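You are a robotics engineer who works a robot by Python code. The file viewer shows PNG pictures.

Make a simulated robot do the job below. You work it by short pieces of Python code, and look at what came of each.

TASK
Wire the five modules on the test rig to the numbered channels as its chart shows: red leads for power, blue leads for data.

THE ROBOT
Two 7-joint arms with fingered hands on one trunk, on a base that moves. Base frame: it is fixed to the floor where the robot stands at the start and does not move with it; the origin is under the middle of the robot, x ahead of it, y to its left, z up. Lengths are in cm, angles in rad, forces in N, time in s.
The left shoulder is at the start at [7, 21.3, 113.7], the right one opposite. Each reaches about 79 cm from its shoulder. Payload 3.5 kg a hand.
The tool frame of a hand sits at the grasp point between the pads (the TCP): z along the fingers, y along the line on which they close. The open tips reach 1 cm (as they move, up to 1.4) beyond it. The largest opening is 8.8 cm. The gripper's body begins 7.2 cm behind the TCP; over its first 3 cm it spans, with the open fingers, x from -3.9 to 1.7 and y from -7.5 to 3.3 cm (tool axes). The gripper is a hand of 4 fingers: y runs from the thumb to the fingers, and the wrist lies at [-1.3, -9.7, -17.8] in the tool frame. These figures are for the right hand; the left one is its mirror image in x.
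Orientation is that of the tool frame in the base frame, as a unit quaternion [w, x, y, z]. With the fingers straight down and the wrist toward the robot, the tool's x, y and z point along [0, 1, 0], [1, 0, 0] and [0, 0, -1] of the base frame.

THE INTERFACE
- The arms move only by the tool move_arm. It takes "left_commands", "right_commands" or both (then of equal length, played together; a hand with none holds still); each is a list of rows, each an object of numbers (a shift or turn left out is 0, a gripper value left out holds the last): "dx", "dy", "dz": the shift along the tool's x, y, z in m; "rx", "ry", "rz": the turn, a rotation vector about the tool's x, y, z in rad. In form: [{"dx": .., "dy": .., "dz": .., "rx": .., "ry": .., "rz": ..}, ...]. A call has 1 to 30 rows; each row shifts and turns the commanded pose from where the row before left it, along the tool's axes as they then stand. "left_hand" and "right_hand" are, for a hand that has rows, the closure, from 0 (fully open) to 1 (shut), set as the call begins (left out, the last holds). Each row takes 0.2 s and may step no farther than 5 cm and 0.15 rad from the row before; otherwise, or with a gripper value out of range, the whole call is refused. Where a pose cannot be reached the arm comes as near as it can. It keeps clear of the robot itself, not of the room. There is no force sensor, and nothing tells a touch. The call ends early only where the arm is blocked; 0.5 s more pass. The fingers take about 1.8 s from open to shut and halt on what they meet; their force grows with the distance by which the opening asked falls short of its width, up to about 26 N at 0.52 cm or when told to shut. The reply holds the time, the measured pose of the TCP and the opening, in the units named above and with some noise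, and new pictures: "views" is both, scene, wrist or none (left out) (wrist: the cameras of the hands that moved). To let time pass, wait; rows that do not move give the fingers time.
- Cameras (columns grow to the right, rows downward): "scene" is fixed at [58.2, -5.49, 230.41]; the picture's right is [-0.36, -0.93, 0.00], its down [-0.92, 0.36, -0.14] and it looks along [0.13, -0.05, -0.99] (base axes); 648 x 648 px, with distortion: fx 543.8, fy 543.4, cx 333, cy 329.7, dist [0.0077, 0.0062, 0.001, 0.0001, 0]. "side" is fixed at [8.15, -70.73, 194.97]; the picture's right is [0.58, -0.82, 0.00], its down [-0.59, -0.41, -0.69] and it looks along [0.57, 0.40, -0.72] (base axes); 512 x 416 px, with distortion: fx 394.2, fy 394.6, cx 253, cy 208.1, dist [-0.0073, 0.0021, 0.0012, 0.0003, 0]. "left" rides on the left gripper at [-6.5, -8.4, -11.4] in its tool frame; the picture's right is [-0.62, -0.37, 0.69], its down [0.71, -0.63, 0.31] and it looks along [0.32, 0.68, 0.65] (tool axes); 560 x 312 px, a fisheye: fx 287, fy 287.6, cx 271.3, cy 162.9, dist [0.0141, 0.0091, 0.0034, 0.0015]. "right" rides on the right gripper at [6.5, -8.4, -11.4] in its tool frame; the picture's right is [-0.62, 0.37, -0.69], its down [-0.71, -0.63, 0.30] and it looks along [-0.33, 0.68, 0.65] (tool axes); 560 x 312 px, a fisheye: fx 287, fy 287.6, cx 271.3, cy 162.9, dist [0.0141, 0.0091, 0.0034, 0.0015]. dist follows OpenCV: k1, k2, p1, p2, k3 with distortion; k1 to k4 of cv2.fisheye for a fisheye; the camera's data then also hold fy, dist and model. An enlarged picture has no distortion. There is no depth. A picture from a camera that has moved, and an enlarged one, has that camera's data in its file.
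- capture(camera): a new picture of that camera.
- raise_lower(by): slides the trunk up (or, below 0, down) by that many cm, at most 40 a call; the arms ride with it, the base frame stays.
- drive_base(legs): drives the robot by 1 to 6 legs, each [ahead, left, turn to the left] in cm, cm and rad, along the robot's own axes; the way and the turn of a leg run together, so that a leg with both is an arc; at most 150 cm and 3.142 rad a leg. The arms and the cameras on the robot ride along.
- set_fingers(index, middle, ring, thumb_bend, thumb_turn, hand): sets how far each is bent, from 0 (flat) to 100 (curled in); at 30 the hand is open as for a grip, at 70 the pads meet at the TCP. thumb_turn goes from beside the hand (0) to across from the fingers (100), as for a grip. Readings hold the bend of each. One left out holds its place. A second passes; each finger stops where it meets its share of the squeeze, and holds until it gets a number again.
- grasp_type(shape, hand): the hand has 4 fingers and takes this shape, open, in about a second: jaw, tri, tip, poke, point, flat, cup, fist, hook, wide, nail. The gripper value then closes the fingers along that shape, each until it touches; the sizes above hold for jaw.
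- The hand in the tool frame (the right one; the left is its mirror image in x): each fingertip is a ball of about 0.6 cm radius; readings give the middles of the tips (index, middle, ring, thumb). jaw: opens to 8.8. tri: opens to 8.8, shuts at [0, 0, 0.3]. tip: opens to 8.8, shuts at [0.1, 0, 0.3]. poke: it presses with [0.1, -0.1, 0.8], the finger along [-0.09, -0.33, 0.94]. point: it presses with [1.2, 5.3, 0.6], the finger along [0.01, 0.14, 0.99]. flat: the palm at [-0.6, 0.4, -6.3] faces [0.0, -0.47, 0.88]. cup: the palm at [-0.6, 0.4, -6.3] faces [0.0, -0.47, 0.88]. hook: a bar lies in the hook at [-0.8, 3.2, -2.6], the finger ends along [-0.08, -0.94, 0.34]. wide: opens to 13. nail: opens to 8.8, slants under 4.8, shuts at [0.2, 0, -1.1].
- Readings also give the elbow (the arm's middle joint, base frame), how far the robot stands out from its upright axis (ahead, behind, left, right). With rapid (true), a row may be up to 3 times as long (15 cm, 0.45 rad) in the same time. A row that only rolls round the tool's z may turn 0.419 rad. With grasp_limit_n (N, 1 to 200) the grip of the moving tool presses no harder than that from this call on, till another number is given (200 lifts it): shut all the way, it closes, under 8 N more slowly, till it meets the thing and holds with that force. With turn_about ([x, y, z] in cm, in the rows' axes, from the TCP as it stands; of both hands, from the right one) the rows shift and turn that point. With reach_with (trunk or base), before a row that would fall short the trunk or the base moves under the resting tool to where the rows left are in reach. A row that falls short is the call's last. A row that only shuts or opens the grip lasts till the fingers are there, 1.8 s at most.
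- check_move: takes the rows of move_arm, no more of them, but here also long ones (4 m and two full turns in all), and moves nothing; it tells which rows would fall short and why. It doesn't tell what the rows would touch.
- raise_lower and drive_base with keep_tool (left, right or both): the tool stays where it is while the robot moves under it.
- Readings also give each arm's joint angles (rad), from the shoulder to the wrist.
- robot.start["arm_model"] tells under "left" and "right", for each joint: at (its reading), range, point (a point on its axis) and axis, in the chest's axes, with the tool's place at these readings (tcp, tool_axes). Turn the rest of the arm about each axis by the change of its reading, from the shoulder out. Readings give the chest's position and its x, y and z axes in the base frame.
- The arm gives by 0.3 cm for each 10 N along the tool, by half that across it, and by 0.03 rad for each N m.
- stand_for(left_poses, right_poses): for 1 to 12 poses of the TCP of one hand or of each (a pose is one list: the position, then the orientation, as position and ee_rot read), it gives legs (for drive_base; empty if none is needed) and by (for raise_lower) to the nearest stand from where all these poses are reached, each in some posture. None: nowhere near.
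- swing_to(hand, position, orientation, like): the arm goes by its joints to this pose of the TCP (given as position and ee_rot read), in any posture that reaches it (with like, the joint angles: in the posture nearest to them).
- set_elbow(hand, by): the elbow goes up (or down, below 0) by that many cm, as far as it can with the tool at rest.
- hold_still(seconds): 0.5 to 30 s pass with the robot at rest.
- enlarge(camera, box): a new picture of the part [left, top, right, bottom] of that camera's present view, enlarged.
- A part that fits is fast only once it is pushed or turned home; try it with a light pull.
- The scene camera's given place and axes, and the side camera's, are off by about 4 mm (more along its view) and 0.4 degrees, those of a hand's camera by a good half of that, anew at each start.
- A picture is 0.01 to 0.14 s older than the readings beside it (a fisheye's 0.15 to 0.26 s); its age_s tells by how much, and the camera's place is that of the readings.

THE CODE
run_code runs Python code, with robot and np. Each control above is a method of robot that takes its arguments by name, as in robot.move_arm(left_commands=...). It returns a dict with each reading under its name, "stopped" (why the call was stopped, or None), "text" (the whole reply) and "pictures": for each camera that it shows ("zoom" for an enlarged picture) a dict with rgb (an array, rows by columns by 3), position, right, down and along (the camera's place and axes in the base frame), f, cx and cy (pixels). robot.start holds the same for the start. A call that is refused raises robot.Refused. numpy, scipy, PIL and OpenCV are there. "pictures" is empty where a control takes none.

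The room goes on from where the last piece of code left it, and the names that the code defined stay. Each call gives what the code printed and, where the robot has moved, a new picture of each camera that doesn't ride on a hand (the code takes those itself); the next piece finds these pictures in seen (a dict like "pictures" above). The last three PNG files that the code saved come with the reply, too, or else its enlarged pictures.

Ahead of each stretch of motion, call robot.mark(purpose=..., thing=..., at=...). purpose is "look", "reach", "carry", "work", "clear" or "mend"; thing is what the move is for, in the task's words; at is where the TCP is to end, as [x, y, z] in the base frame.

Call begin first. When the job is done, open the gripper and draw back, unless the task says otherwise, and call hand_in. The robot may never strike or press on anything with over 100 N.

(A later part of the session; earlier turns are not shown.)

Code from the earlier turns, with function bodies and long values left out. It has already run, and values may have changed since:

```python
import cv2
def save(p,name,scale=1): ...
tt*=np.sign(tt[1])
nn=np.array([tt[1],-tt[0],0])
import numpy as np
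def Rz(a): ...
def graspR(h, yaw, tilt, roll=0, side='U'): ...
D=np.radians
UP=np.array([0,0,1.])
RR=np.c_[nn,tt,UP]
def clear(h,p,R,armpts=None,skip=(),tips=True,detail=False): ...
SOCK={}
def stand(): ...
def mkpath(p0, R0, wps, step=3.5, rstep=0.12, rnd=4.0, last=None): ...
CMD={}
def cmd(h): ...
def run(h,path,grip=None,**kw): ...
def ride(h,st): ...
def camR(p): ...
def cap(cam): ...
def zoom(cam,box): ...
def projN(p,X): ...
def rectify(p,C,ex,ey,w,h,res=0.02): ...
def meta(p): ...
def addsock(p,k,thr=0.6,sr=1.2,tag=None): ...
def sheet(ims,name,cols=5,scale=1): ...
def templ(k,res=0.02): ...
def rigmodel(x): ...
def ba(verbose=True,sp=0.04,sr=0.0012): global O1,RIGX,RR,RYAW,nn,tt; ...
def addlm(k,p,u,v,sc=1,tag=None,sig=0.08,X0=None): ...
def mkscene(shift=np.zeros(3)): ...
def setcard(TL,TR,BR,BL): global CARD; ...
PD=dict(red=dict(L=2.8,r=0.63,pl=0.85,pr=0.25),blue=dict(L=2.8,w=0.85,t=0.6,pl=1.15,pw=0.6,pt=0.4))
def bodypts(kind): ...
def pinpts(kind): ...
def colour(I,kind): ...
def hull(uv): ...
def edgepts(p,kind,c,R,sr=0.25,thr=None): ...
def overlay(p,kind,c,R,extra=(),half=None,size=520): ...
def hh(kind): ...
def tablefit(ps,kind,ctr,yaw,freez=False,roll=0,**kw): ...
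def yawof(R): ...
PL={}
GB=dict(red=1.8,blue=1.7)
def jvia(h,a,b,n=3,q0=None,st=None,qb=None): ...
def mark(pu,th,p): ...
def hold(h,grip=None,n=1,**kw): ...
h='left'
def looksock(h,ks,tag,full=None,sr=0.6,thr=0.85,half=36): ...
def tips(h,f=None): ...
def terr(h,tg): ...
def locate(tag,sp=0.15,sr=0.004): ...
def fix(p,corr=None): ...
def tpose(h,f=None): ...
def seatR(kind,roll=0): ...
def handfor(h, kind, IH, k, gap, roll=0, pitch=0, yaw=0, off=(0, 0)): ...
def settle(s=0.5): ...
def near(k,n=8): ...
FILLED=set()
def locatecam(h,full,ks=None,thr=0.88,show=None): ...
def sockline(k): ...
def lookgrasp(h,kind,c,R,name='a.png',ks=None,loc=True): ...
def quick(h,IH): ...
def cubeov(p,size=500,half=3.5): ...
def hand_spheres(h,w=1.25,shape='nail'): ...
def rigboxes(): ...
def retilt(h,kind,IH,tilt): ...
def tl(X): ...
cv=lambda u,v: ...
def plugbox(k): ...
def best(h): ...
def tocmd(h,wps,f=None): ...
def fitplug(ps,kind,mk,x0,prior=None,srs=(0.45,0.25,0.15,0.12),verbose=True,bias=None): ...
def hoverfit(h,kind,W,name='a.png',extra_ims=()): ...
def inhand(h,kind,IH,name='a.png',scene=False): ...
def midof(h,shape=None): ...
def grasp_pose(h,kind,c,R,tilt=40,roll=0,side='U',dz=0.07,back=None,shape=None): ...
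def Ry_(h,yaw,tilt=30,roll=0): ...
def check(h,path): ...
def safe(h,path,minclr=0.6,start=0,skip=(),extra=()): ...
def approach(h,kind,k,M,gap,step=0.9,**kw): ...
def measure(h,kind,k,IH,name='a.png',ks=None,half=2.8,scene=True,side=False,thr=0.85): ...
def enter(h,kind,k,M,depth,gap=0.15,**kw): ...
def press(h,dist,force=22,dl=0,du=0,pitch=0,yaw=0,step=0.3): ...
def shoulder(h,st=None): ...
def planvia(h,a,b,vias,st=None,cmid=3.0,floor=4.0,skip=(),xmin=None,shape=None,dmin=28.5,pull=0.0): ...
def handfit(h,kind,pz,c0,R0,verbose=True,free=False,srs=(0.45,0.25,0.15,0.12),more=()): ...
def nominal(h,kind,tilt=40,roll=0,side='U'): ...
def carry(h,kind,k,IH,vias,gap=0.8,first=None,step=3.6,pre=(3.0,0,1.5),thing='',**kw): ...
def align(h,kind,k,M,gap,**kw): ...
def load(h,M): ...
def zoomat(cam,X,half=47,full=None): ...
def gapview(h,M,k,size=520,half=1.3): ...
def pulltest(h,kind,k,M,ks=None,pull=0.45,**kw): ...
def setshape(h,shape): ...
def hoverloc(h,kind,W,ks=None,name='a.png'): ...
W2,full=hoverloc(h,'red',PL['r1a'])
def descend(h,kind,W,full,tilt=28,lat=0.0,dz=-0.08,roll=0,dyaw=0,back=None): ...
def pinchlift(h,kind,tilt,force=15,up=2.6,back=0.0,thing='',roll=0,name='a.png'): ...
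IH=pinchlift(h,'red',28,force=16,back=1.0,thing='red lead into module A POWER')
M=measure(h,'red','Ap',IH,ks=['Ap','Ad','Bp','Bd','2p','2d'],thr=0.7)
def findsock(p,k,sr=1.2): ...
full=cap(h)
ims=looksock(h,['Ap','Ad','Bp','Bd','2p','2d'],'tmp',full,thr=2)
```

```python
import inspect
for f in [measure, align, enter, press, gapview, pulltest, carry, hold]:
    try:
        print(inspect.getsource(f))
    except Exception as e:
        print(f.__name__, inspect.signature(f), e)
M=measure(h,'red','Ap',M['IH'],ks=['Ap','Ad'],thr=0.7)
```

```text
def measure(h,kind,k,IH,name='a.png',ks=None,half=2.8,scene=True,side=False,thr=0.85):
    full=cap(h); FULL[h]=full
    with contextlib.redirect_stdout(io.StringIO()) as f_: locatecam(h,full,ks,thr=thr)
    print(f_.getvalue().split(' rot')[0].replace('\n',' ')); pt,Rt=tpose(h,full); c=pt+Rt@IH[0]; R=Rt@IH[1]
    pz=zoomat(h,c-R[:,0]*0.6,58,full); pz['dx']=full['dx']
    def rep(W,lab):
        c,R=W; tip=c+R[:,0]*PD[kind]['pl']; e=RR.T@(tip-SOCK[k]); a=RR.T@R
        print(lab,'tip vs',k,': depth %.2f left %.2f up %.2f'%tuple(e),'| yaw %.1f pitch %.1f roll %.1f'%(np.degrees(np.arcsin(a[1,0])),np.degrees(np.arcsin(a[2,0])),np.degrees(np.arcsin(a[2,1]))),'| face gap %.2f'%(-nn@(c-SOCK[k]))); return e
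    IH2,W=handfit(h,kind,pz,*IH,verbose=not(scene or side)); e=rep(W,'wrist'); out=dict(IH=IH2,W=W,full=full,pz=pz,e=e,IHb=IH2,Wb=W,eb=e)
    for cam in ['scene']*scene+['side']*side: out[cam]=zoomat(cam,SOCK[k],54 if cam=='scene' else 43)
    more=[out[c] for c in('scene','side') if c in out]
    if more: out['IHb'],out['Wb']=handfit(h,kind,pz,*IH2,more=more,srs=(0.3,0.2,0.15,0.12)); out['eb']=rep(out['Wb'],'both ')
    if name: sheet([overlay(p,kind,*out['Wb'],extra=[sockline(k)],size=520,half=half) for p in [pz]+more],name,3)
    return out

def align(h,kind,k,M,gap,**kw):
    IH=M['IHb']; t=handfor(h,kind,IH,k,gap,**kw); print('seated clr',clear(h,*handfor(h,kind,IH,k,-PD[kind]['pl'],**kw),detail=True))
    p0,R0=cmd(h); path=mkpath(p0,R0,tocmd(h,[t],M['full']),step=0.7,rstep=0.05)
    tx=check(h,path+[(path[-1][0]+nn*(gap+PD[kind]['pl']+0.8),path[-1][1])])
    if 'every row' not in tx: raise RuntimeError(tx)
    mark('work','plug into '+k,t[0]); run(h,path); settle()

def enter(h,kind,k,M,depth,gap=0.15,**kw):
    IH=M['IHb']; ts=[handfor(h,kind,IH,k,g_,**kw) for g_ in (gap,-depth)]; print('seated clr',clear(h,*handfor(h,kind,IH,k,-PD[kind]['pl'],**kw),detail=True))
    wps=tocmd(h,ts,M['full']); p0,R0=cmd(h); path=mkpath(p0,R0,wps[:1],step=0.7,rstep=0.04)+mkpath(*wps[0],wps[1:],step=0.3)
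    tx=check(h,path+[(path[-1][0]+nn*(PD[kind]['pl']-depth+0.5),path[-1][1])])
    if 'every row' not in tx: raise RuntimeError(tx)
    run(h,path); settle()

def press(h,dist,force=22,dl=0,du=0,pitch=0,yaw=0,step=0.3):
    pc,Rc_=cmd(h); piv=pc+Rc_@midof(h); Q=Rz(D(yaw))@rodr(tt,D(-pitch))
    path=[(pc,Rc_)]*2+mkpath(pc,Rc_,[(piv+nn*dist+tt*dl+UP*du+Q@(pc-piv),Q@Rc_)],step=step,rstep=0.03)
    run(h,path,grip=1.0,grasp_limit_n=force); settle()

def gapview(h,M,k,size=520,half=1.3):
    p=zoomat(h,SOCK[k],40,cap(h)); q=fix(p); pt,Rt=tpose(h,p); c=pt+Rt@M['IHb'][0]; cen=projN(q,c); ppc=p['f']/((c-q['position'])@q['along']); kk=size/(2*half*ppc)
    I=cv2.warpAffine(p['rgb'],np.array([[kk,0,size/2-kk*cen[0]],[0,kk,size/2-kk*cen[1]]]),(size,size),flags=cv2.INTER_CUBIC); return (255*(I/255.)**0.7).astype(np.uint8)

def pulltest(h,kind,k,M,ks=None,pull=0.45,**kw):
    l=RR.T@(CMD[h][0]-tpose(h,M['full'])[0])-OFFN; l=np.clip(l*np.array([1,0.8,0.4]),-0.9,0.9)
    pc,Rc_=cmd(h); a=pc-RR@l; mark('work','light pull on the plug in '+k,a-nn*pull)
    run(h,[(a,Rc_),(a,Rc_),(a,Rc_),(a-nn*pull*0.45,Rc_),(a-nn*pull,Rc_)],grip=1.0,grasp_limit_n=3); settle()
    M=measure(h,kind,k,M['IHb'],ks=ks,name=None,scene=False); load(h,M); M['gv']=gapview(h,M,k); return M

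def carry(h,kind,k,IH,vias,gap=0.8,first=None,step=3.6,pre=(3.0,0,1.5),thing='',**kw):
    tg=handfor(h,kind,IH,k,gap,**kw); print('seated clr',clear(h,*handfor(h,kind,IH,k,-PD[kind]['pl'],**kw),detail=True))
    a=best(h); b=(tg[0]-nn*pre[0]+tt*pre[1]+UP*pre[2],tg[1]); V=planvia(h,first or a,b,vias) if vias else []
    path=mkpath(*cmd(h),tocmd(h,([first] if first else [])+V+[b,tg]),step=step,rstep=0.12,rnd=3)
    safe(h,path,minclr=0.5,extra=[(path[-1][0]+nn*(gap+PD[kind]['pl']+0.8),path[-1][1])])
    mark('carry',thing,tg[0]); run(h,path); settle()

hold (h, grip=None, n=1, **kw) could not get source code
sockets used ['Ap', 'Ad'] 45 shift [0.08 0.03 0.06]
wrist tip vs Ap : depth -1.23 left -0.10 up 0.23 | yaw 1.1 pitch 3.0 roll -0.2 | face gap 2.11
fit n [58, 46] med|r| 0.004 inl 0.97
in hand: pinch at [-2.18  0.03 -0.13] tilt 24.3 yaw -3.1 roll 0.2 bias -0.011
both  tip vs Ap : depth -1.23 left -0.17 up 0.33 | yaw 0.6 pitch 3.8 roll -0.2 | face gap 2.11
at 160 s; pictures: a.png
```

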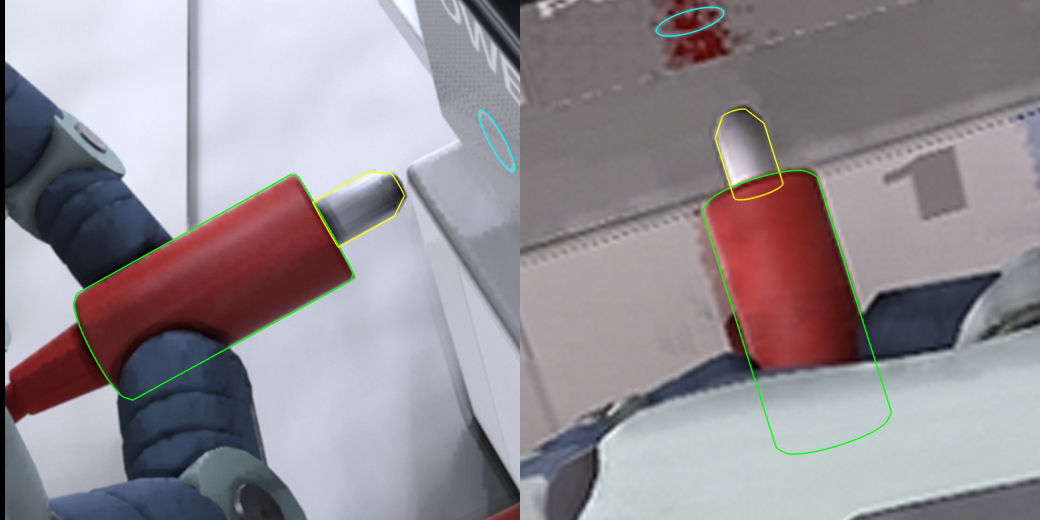

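```python
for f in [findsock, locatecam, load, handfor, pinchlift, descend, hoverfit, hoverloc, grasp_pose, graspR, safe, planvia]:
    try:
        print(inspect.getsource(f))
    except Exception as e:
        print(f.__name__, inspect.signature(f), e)
full=M['full']
p1=zoomat(h,SOCK['Ap'],90,full); 
from PIL import Image
sheet([full['rgb'],p1['rgb']],'a.png',2)
```

```text
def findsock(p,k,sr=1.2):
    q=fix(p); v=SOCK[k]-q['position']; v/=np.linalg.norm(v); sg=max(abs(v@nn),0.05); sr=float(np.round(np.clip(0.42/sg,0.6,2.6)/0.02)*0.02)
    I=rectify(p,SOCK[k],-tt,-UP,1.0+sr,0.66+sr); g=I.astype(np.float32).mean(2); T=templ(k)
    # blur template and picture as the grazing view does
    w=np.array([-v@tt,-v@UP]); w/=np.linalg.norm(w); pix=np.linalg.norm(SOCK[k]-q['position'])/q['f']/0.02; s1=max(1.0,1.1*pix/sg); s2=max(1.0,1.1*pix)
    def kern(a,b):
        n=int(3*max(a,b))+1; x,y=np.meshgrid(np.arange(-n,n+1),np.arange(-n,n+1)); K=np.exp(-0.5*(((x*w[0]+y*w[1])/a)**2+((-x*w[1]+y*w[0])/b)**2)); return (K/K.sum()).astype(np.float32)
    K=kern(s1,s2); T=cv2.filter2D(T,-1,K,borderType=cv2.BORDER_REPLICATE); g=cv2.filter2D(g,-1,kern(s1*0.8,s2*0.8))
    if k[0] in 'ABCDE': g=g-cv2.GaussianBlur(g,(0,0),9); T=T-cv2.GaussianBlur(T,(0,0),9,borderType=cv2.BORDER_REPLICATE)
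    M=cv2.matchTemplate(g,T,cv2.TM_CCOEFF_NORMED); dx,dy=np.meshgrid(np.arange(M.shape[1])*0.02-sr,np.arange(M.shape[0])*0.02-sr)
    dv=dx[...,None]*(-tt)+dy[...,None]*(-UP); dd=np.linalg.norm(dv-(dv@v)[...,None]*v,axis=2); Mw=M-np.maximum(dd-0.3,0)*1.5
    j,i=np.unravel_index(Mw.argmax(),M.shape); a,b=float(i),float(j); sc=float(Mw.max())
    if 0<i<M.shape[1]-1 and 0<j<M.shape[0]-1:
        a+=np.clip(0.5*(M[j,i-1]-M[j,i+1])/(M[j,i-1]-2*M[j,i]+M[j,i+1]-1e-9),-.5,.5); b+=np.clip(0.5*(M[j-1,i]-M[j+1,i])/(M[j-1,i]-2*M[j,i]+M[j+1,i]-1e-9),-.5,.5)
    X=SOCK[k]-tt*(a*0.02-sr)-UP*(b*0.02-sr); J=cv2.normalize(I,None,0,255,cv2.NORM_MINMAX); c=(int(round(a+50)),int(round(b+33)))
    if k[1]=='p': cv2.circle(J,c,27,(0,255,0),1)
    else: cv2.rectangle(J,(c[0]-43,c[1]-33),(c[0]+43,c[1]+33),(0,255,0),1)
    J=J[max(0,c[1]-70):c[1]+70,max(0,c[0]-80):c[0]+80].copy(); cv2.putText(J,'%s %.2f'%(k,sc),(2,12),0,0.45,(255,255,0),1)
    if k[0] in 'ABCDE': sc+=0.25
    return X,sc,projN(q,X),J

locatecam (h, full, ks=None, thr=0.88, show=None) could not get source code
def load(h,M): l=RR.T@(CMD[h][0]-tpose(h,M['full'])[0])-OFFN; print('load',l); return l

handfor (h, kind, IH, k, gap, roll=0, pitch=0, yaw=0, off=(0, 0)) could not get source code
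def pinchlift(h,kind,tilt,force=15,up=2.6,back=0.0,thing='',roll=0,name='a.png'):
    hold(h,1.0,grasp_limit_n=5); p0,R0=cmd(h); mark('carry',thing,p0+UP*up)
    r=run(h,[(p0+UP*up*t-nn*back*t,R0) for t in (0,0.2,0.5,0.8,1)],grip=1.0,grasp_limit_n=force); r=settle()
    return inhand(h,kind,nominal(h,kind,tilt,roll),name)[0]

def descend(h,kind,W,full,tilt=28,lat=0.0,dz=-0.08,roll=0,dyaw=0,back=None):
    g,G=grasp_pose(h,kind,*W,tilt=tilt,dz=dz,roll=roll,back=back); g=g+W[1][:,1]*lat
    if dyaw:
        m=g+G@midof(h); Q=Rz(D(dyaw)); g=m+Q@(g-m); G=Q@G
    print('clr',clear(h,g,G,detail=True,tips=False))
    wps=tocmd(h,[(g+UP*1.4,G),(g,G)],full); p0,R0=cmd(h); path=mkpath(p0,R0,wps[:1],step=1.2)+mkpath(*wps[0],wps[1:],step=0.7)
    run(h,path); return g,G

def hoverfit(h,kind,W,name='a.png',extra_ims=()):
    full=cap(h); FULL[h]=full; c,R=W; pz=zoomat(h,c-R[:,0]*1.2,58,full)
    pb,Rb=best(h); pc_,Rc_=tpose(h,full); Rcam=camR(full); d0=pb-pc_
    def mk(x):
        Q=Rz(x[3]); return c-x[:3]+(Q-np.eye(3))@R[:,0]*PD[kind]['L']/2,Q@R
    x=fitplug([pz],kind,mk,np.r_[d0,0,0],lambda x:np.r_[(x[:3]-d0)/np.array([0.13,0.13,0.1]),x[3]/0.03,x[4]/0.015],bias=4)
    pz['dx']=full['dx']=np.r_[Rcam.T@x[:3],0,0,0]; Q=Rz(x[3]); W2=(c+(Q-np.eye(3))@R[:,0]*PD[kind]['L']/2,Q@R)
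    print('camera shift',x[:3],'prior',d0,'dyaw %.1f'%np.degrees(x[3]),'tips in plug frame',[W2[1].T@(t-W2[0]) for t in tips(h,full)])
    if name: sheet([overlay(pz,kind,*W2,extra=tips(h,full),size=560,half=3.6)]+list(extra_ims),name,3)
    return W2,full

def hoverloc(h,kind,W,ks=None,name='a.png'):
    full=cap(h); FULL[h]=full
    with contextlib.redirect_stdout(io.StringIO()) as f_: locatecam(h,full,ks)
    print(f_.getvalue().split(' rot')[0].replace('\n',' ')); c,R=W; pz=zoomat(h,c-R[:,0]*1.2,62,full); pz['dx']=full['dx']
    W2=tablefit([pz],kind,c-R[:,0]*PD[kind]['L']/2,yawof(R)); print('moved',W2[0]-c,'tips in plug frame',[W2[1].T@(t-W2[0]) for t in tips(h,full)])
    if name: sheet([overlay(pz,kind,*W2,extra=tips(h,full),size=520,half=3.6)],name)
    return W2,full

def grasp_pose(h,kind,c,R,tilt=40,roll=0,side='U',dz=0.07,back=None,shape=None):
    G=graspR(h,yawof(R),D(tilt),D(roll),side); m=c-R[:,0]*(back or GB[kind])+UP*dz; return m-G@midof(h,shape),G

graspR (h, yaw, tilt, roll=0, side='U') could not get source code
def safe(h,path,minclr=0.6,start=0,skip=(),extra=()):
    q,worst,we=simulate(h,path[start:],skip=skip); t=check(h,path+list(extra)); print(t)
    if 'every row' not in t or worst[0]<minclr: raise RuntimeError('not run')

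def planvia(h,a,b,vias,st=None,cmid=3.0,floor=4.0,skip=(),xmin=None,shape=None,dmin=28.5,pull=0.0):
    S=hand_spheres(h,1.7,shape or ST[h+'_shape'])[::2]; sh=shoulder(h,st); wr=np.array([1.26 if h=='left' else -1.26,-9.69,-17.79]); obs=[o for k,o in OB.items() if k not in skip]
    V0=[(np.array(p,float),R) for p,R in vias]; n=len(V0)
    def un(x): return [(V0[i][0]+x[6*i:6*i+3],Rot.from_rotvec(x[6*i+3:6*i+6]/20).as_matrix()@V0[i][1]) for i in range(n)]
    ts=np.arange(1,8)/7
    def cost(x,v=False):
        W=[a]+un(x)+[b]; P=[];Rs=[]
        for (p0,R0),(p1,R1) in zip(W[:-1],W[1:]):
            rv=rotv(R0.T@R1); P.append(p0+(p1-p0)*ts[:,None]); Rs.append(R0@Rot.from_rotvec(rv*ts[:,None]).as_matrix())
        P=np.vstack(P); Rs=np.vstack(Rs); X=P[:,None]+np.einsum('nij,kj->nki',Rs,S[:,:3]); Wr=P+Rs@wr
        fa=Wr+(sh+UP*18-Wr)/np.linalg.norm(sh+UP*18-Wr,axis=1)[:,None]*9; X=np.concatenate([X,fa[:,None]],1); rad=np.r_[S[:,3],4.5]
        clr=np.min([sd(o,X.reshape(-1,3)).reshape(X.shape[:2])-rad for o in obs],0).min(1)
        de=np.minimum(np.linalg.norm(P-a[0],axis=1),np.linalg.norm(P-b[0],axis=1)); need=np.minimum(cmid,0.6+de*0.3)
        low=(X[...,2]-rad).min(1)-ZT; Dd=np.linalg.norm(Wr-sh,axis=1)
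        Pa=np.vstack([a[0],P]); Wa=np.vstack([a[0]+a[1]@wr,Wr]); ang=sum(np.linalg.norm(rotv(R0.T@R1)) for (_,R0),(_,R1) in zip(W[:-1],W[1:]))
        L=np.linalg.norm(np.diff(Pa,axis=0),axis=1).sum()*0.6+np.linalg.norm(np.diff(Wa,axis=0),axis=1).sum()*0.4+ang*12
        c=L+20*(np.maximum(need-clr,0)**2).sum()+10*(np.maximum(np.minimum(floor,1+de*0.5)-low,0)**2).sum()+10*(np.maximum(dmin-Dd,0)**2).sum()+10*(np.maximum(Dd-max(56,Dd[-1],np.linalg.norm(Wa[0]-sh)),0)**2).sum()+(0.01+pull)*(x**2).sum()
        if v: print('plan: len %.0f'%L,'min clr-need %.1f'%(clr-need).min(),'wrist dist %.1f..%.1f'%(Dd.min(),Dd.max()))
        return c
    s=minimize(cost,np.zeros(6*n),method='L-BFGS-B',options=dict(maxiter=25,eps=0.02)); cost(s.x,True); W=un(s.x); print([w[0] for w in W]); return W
at 160 s; pictures: a.png
```

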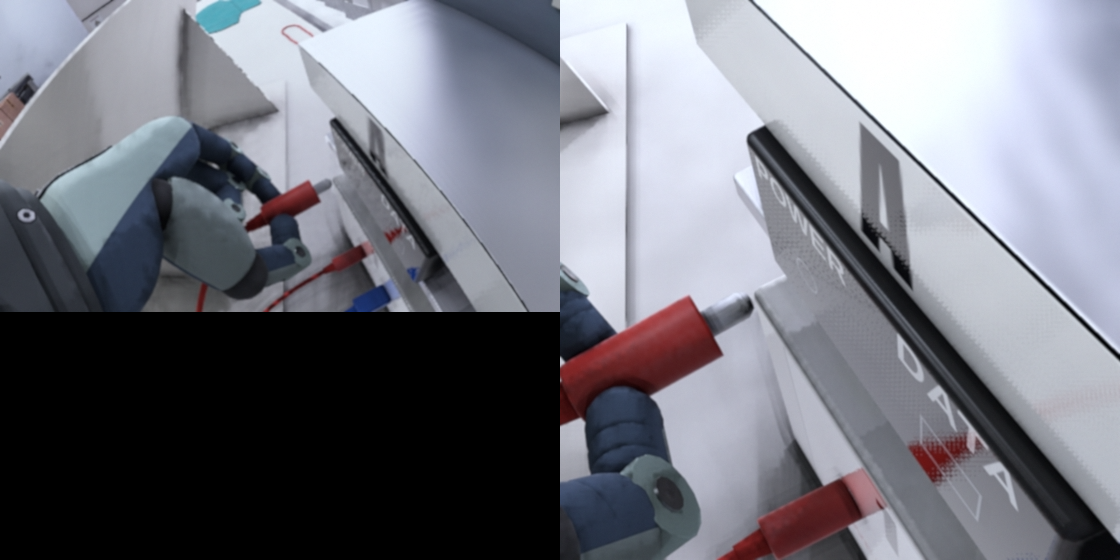

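```python
for pit in (2,0,-2,-4):
    print(pit, clear(h,*handfor(h,'red',M['IHb'],'Ap',-PD['red']['pl'],pitch=pit),detail=True))
print(PD, GB)
```

```text
2 {'card': 4.0, 'rigtop': 1.9, 'mod0': 1.4, 'mod1': 5.3}
0 {'card': 3.8, 'rigtop': 1.9, 'mod0': 1.4, 'mod1': 5.4}
-2 {'card': 3.5, 'rigtop': 1.9, 'mod0': 1.4, 'mod1': 5.4}
-4 {'rig': 6.0, 'card': 3.2, 'rigtop': 2.0, 'mod0': 1.5, 'mod1': 5.4}
{'red': {'L': 2.79, 'r': 0.648, 'pl': 0.88, 'pr': 0.275}, 'blue': {'L': 2.73, 'w': 0.79, 't': 0.59, 'pl': 1.3, 'pw': 0.6, 'pt': 0.4}} {'red': 2.15, 'blue': 2.0}
at 160 s; pictures: none, as the robot has not moved
```

```python
align(h,'red','Ap',M,0.2,pitch=0,yaw=-1)
M=measure(h,'red','Ap',M['IHb'],ks=['Ap','Ad'],thr=0.7)
```

```text
seated clr {'card': 3.7, 'rigtop': 2.0, 'mod0': 1.5, 'mod1': 5.5}
left t=160.6 at [ 95.65  -8.23 101.39] err [ 0.1  -0.06  0.2 ] rot err deg [ 0.13 -0.4  -0.18] open 0.81
sockets used [] 
wrist tip vs Ap : depth -0.05 left 0.04 up -0.14 | yaw -0.0 pitch 0.4 roll -0.2 | face gap 0.93
fit n [58, 43] med|r| 0.005 inl 1.00
in hand: pinch at [-2.17 -0.04 -0.01] tilt 23.8 yaw -2.6 roll 0.2 bias -0.005
both  tip vs Ap : depth -0.05 left 0.07 up -0.18 | yaw -0.2 pitch 0.7 roll -0.2 | face gap 0.93
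at 161 s; pictures: scene, side, a.png
```

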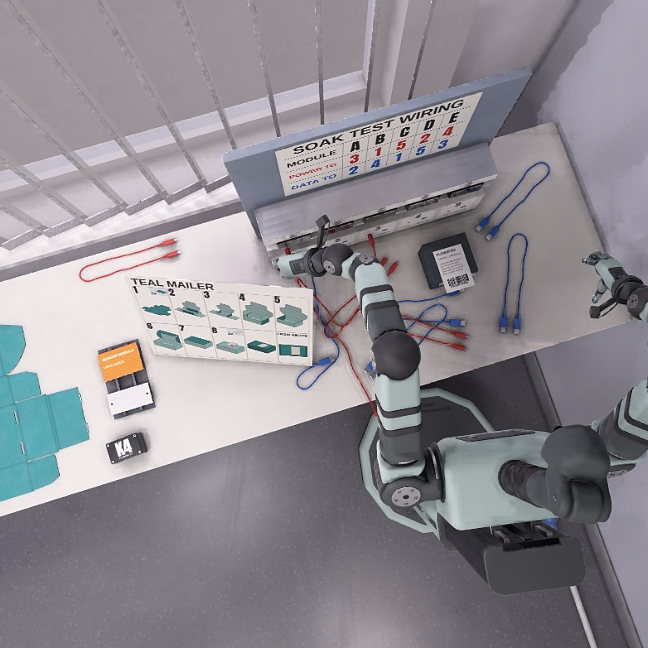

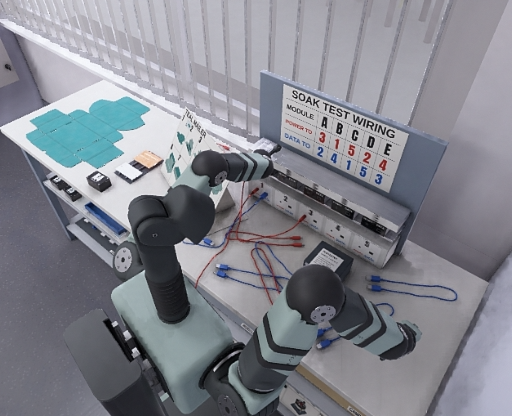

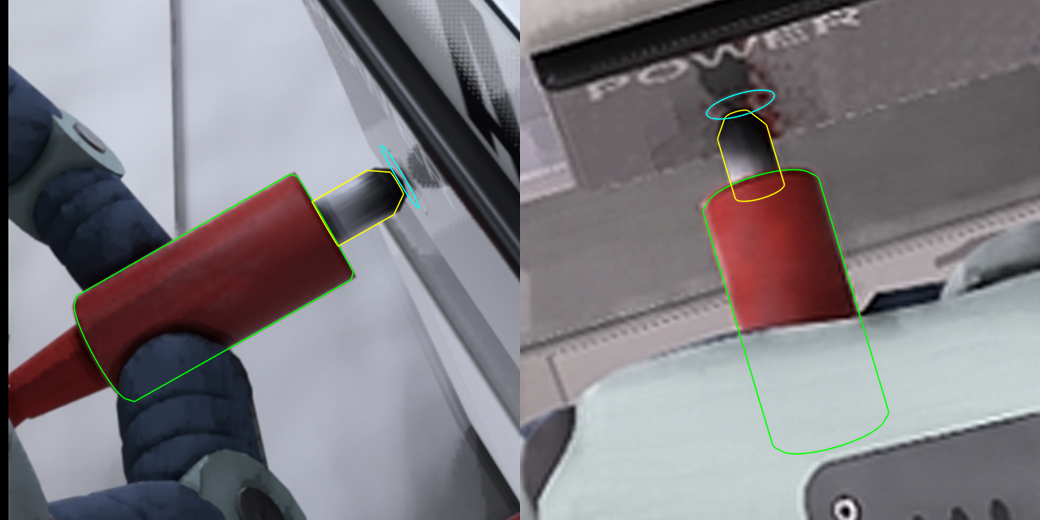

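```python
def enh(p,X,half,size=520,lo=2,hi=98):
    q=fix(p); cen=projN(q,X); ppc=p['f']/((X-q['position'])@q['along']); kk=size/(2*half*ppc)
    A=np.array([[kk,0,size/2-kk*cen[0]],[0,kk,size/2-kk*cen[1]]])
    I=cv2.warpAffine(p['rgb'],A,(size,size),flags=cv2.INTER_CUBIC).astype(float); a,b=np.percentile(I,[lo,hi])
    return np.clip((I-a)/(b-a)*255,0,255).astype(np.uint8),A
pz=zoomat(h,SOCK['Ap'],50,M['full'])
print(RR.T@(fix(pz)['position']-SOCK['Ap']))
I,A=enh(pz,SOCK['Ap'],1.8)
ps=zoomat('side',SOCK['Ap'],43); J,_=enh(ps,SOCK['Ap'],3)
K,_=enh(M['scene'],SOCK['Ap'],1.8)
sheet([I,J,K],'a.png',3)
print(RR.T@(best(h)[0]-tpose(h,M['full'])[0]))
for k in ['Ap','Ad']: print(findsock(zoomat(h,SOCK[k],70,M['full']),k)[:2])
```

```text
[-1.34 -7.98 11.74]
[-0.11  0.06  0.05]
(array([ 98.54, -10.37, 104.77]), 0.5502755343914032)
(array([ 98.39, -12.33, 100.24]), 0.4753735065460205)
at 161 s; pictures: a.png
```

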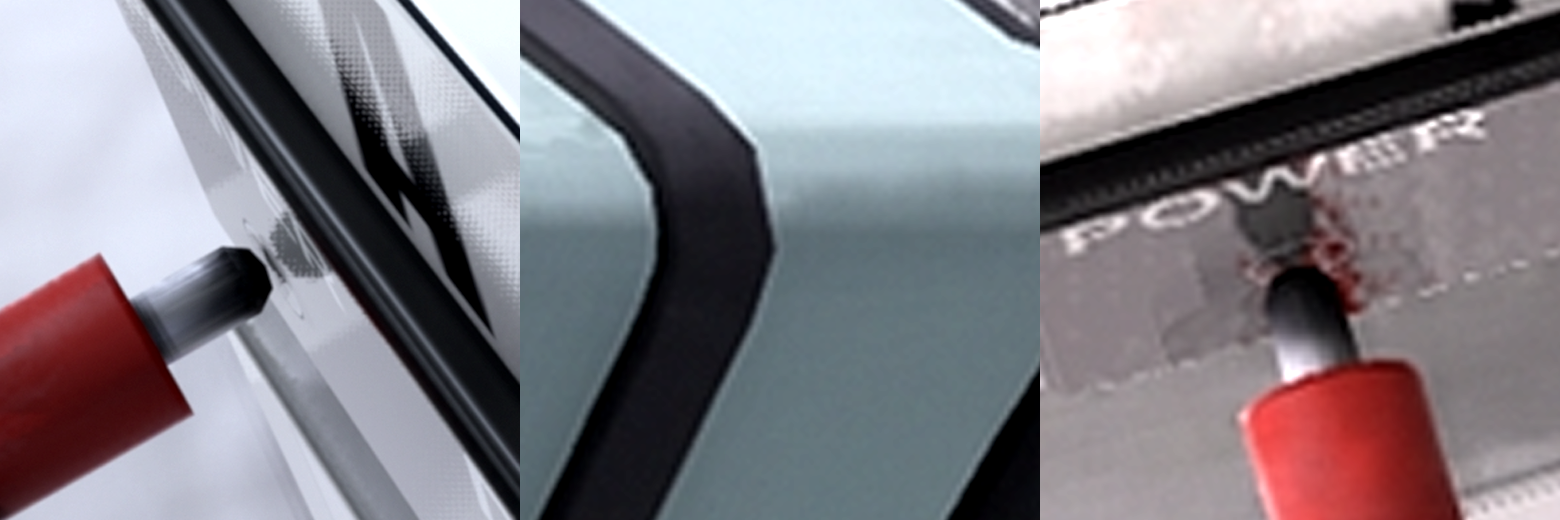

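```python
M['full']['dx']=np.r_[camR(M['full']).T@(RR@np.array([-0.10,0.0,0.10])),0,0,0]
OFFN=RR.T@(CMD[h][0]-tpose(h,M['full'])[0]); print(OFFN)
mark('work','plug into Ap',cmd(h)[0]+nn*1.1)
p0,R0=cmd(h); path=mkpath(p0,R0,[(p0-tt*0.05+nn*0.05,R0),(p0-tt*0.05+nn*0.7,R0)],step=0.3); run(h,path); settle()
M=measure(h,'red','Ap',M['IHb'],ks=['Ap','Ad'],thr=0.8); load(h,M)
```

```text
[-0.27  0.21 -0.21]
left t=162.6 at [ 96.27  -8.22 101.34] err [0.03 0.05 0.15] rot err deg [ 0.19 -0.51  0.07] open 0.78
sockets used [] 
wrist tip vs Ap : depth 0.28 left 0.25 up -0.26 | yaw -1.8 pitch -2.3 roll -0.1 | face gap 0.60
fit n [58, 40] med|r| 0.006 inl 0.99
in hand: pinch at [-2.1   0.13 -0.3 ] tilt 24.1 yaw -6.4 roll 0.3 bias -0.021
both  tip vs Ap : depth 0.27 left 0.03 up 0.06 | yaw -3.8 pitch 0.3 roll -0.1 | face gap 0.61
load [ 0.19 -0.33  0.13]
at 163 s; pictures: scene, side, a.png
```

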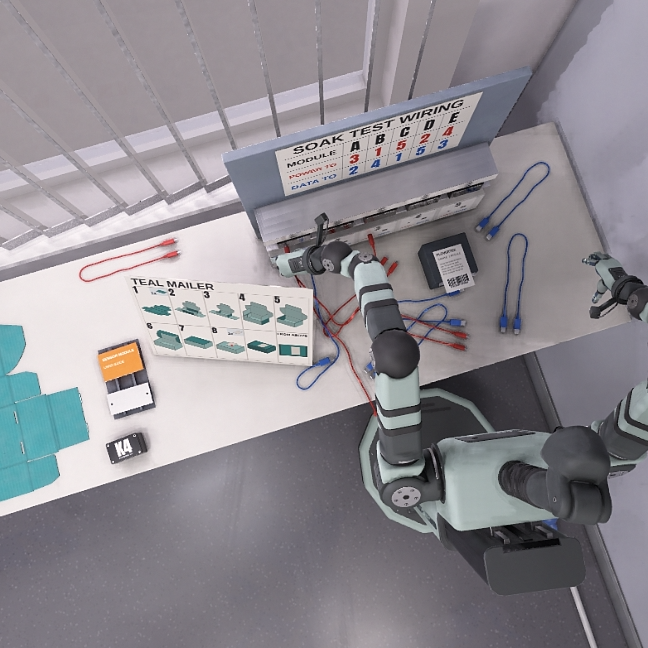

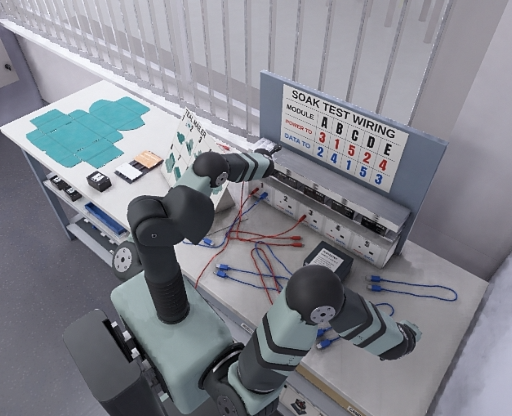

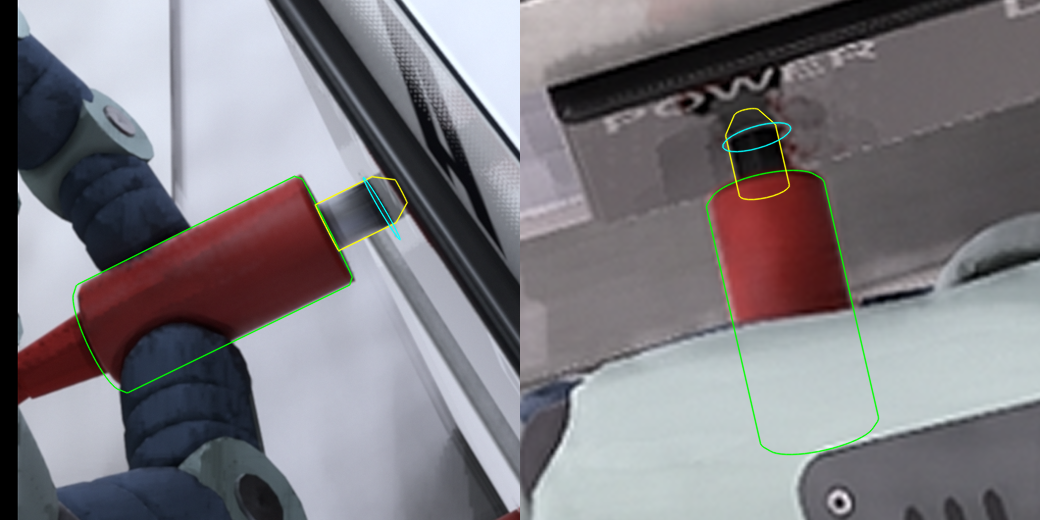

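```python
press(h,0.61+0.55,dl=-0.3,force=22)
M=measure(h,'red','Ap',M['IHb'],ks=['Ap','Ad'],thr=0.9,name=None); load(h,M)
sheet([overlay(M['pz'],'red',*M['Wb'],size=520,half=2.8),enh(M['scene'],SOCK['Ap'],1.8)[0],gapview(h,M,'Ap')],'a.png',3)
```

```text
left t=165.0 at [ 97.09  -8.44 101.43] err [-0.28  0.22  0.24] rot err deg [ 0.28 -0.26  0.21] open 0.77
sockets used [] 
wrist tip vs Ap : depth 0.96 left -0.02 up 0.14 | yaw -1.5 pitch 2.7 roll -0.2 | face gap -0.08
fit n [58, 25] med|r| 0.008 inl 0.99
in hand: pinch at [-1.94  0.06 -0.22] tilt 21.7 yaw -4.3 roll 0.5 bias -0.013
both  tip vs Ap : depth 0.96 left -0.03 up 0.16 | yaw -1.4 pitch 2.6 roll -0.2 | face gap -0.08
load [ 0.51 -0.38  0.06]
at 166 s; pictures: scene, side, a.png
```

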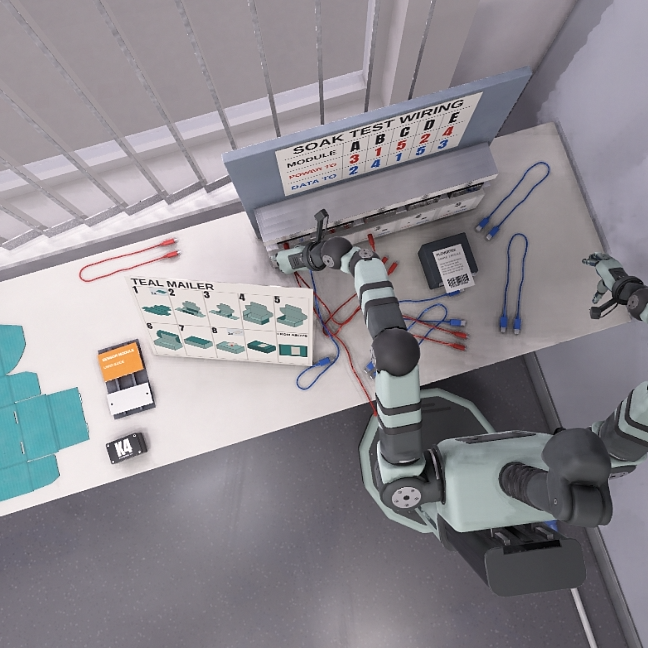

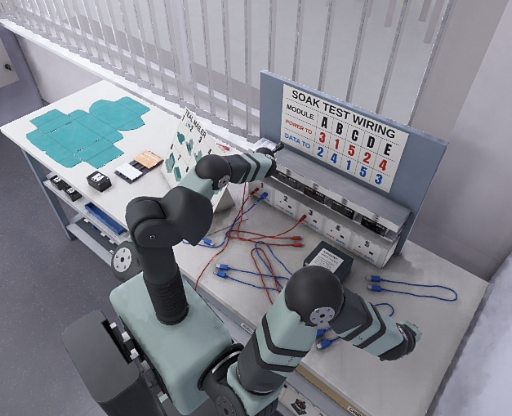

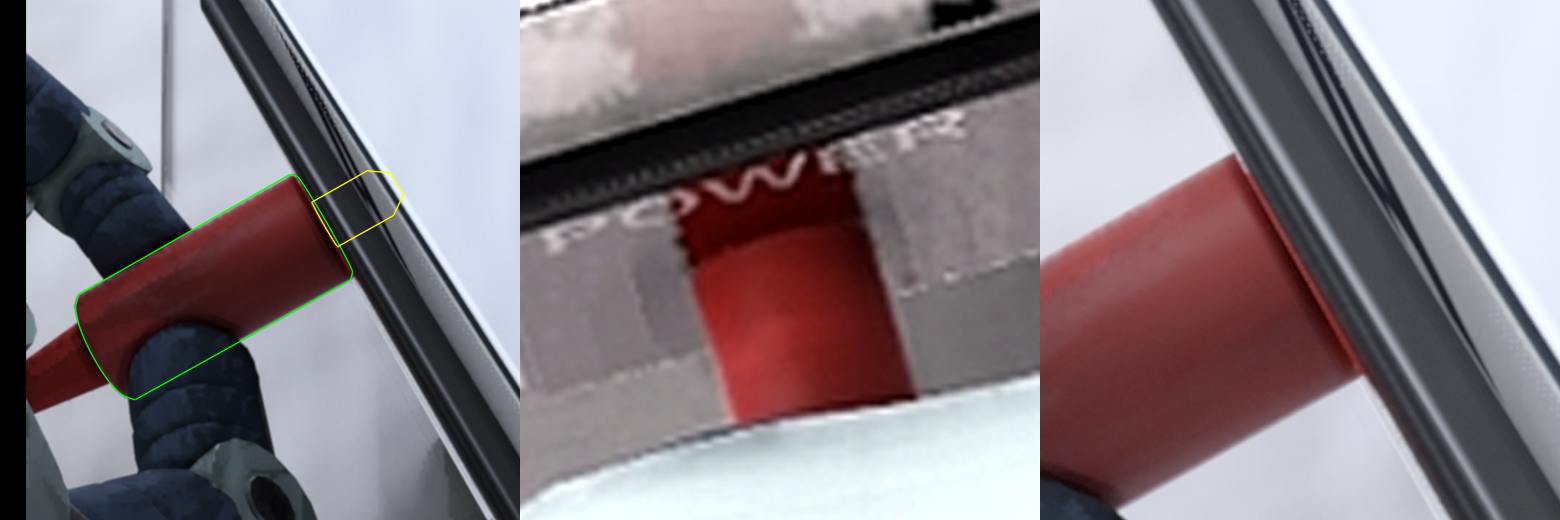

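```python
M=pulltest(h,'red','Ap',M,ks=['Ap','Ad'])
sc=zoomat('scene',SOCK['Ap'],54)
sheet([overlay(M['pz'],'red',*M['Wb'],size=520,half=2.8),enh(sc,SOCK['Ap'],1.8)[0],M['gv']],'a.png',3)
```

```text
left t=167.0 at [ 96.7   -8.48 101.41] err [ 0.26 -0.2   0.24] rot err deg [ 0.24 -0.51 -0.15] open 0.68
sockets used [] 
fit n [59] med|r| 0.004 inl 0.95
in hand: pinch at [-2.31  0.04 -0.02] tilt 21.7 yaw -3.4 roll 0.5 bias -0.009
wrist tip vs Ap : depth 0.89 left 0.00 up 0.00 | yaw -1.0 pitch 2.8 roll -0.3 | face gap -0.01
load [-0.01 -0.08  0.02]
at 167 s; pictures: scene, side, a.png
```

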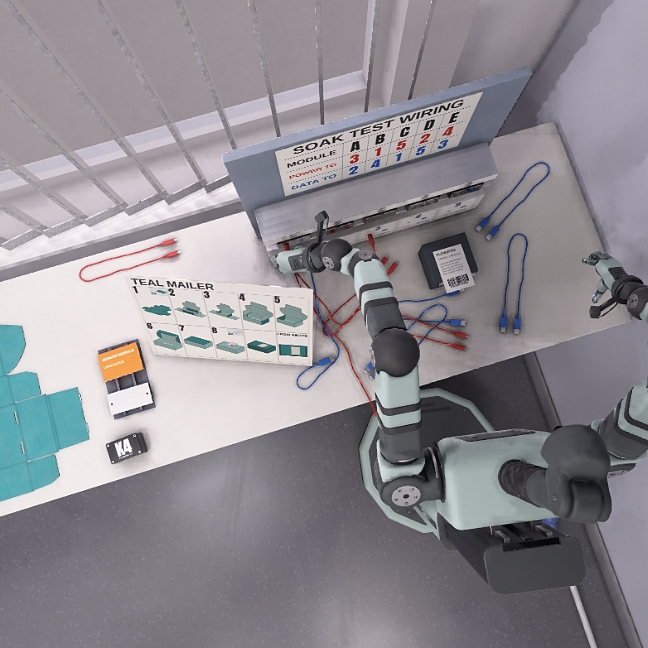

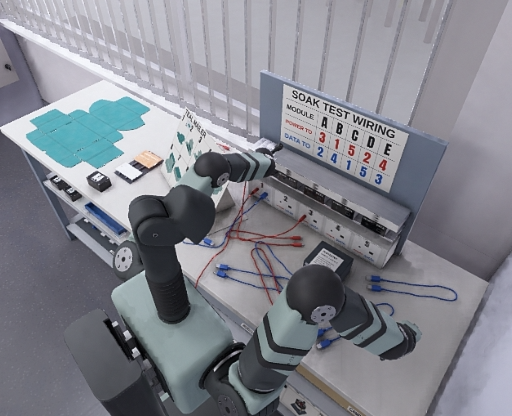

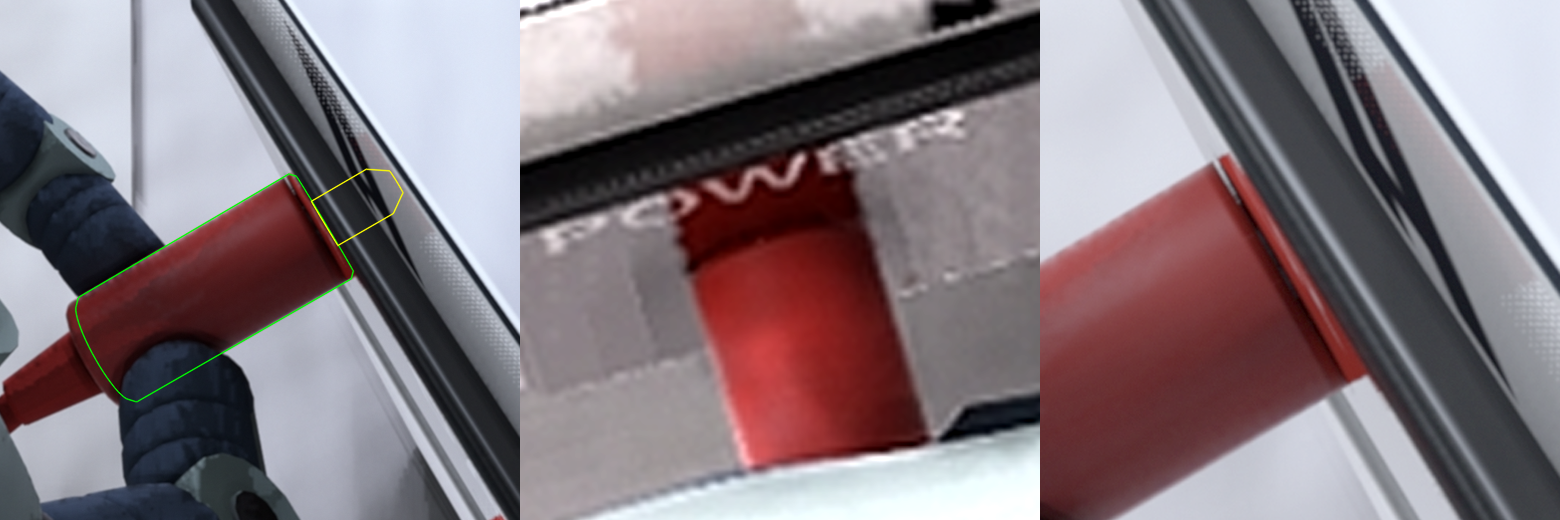

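```python
p0,R0=cmd(h); run(h,[(p0-nn*0.15,R0),(p0-nn*0.3,R0)]); settle()
full=cap(h); print(RR.T@(CMD[h][0]-tpose(h,full)[0])-OFFN)
sc=zoomat('scene',SOCK['Ap'],54); pz=zoomat(h,SOCK['Ap']-nn*1.2,58,full)
sheet([enh(pz,SOCK['Ap']-nn*1.2,2.8,lo=0,hi=100)[0],enh(sc,SOCK['Ap'],1.8)[0],gapview(h,M,'Ap')],'a.png',3)
```

```text
left t=168.2 at [ 96.53  -8.3  101.46] err [ 0.39 -0.04  0.29] rot err deg [ 0.13 -0.51 -0.18] open 0.67
[-0.06 -0.02  0.02]
at 169 s; pictures: scene, side, a.png
```

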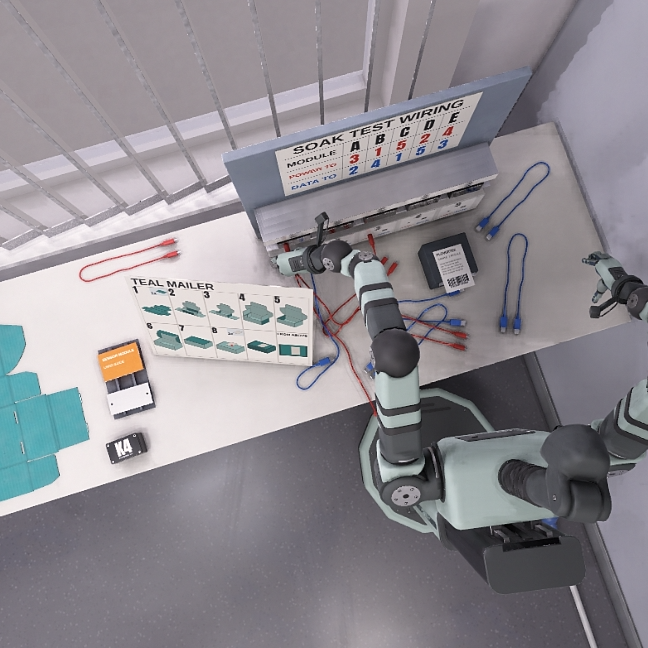

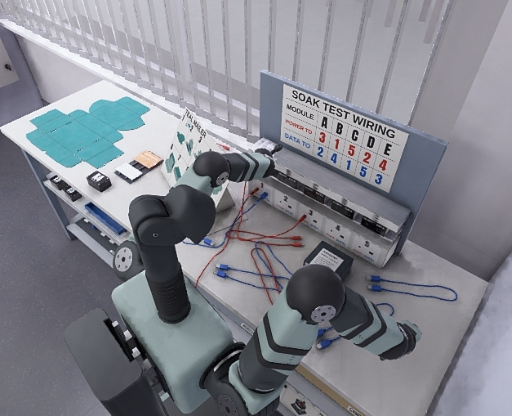

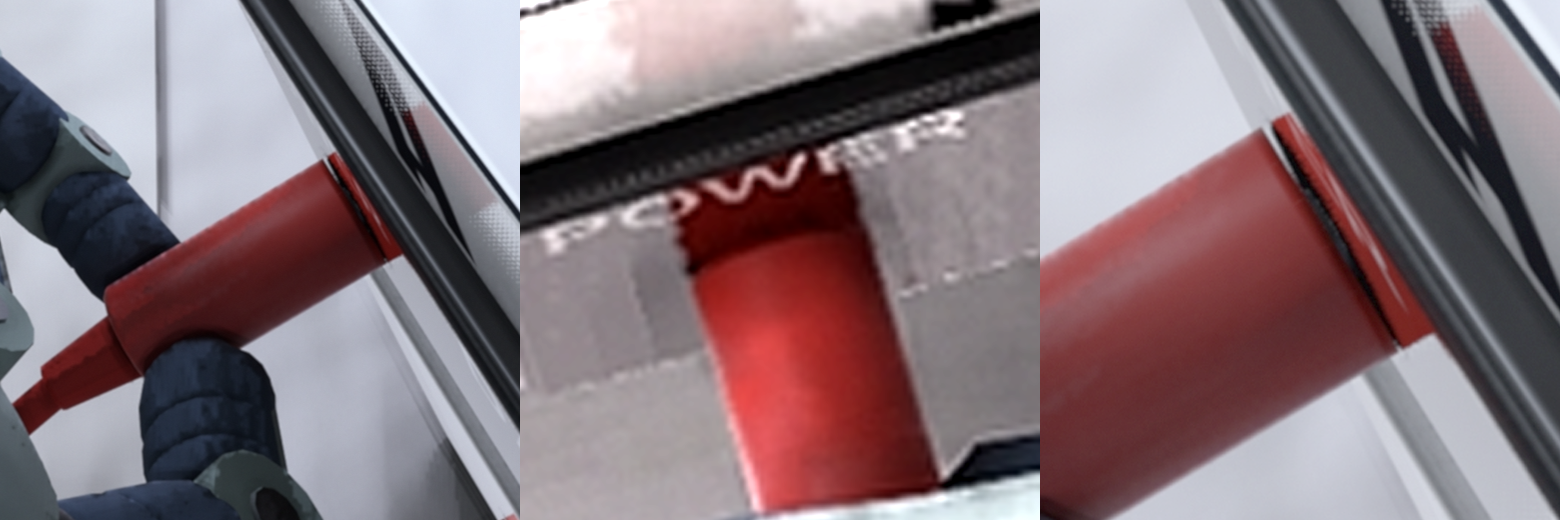

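```python
FILLED.add('Ap'); plugbox('Ap')
p0,R0=cmd(h); mark('clear','red lead A to 3',p0+UP*2.5-nn*1)
hold(h,0.79,grasp_limit_n=5)
run(h,[(p0+UP*1.2-nn*0.4,R0),(p0+UP*2.6-nn*1.2,R0)]); settle()
a=zoom('scene',[290,220,490,420]); b=zoom('side',[180,170,380,332])
sheet([a['rgb'],b['rgb']],'a.png',2); print(a['rgb'].shape,b['rgb'].shape)
save(cap('left')['rgb'],'b.png') if False else None
```

```text
open 2.05 tips [-0.18, 1.66, -1.1] [-0.16, -1.66, -1.11] None
left t=171.1 at [ 95.09  -8.33 103.78] err [ 0.15 -0.17  0.01] rot err deg [ 0.24 -0.51 -0.15] open 1.95
(648, 648, 3) (416, 512, 3)
at 172 s; pictures: scene, side, a.png
```

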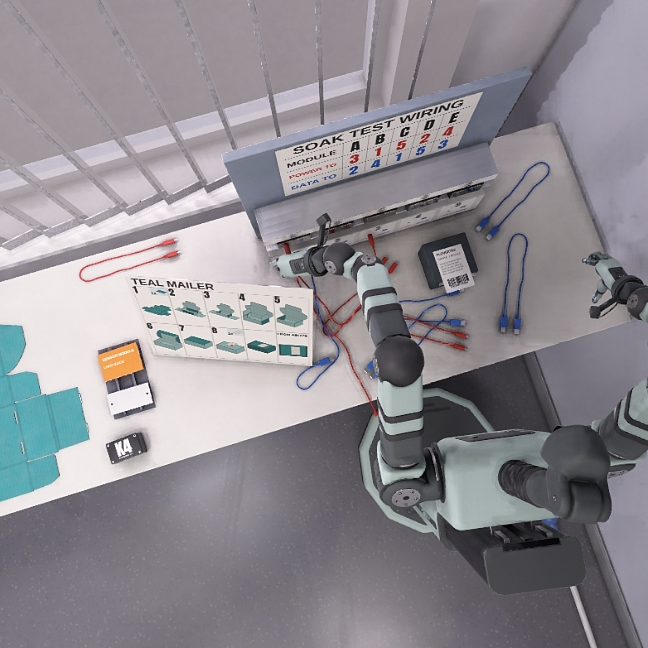

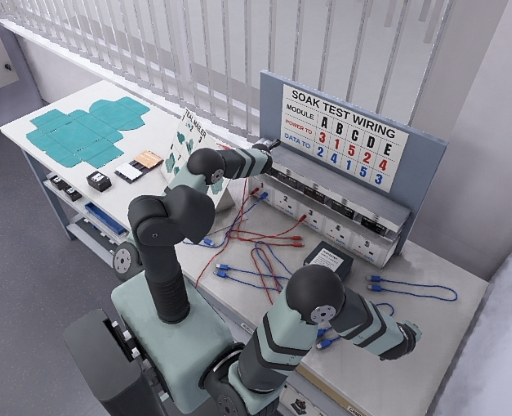

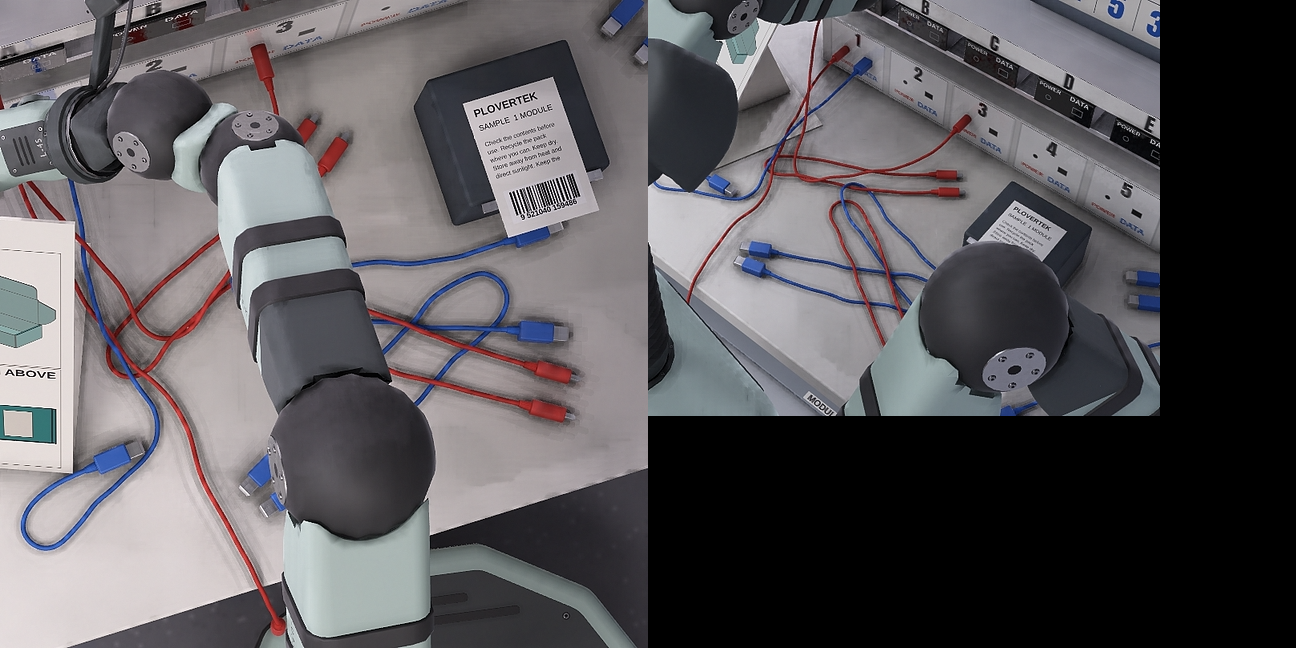

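```python
a=zoom('side',[215,205,295,270]); b=zoom('side',[240,225,320,290]); c=zoom('scene',[305,295,365,355]); d=zoom('scene',[400,285,475,360])
def big(I,k): return cv2.resize(I,None,fx=k,fy=k,interpolation=cv2.INTER_CUBIC)
sheet([big(a['rgb'],1.4),big(b['rgb'],1.4)],'a.png',2); sheet([c['rgb'],d['rgb']],'b.png',2)
f=cap('left'); sheet([big(f['rgb'],2)],'c.png',1)
print(PL.keys())
```

```text
dict_keys(['r1a', 'r1b', 'r2a', 'b4a', 'b4b', 'b2b', 'r4a', 'r4b', 'b3a', 'b3b'])
at 172 s; pictures: a.png, b.png, c.png
```

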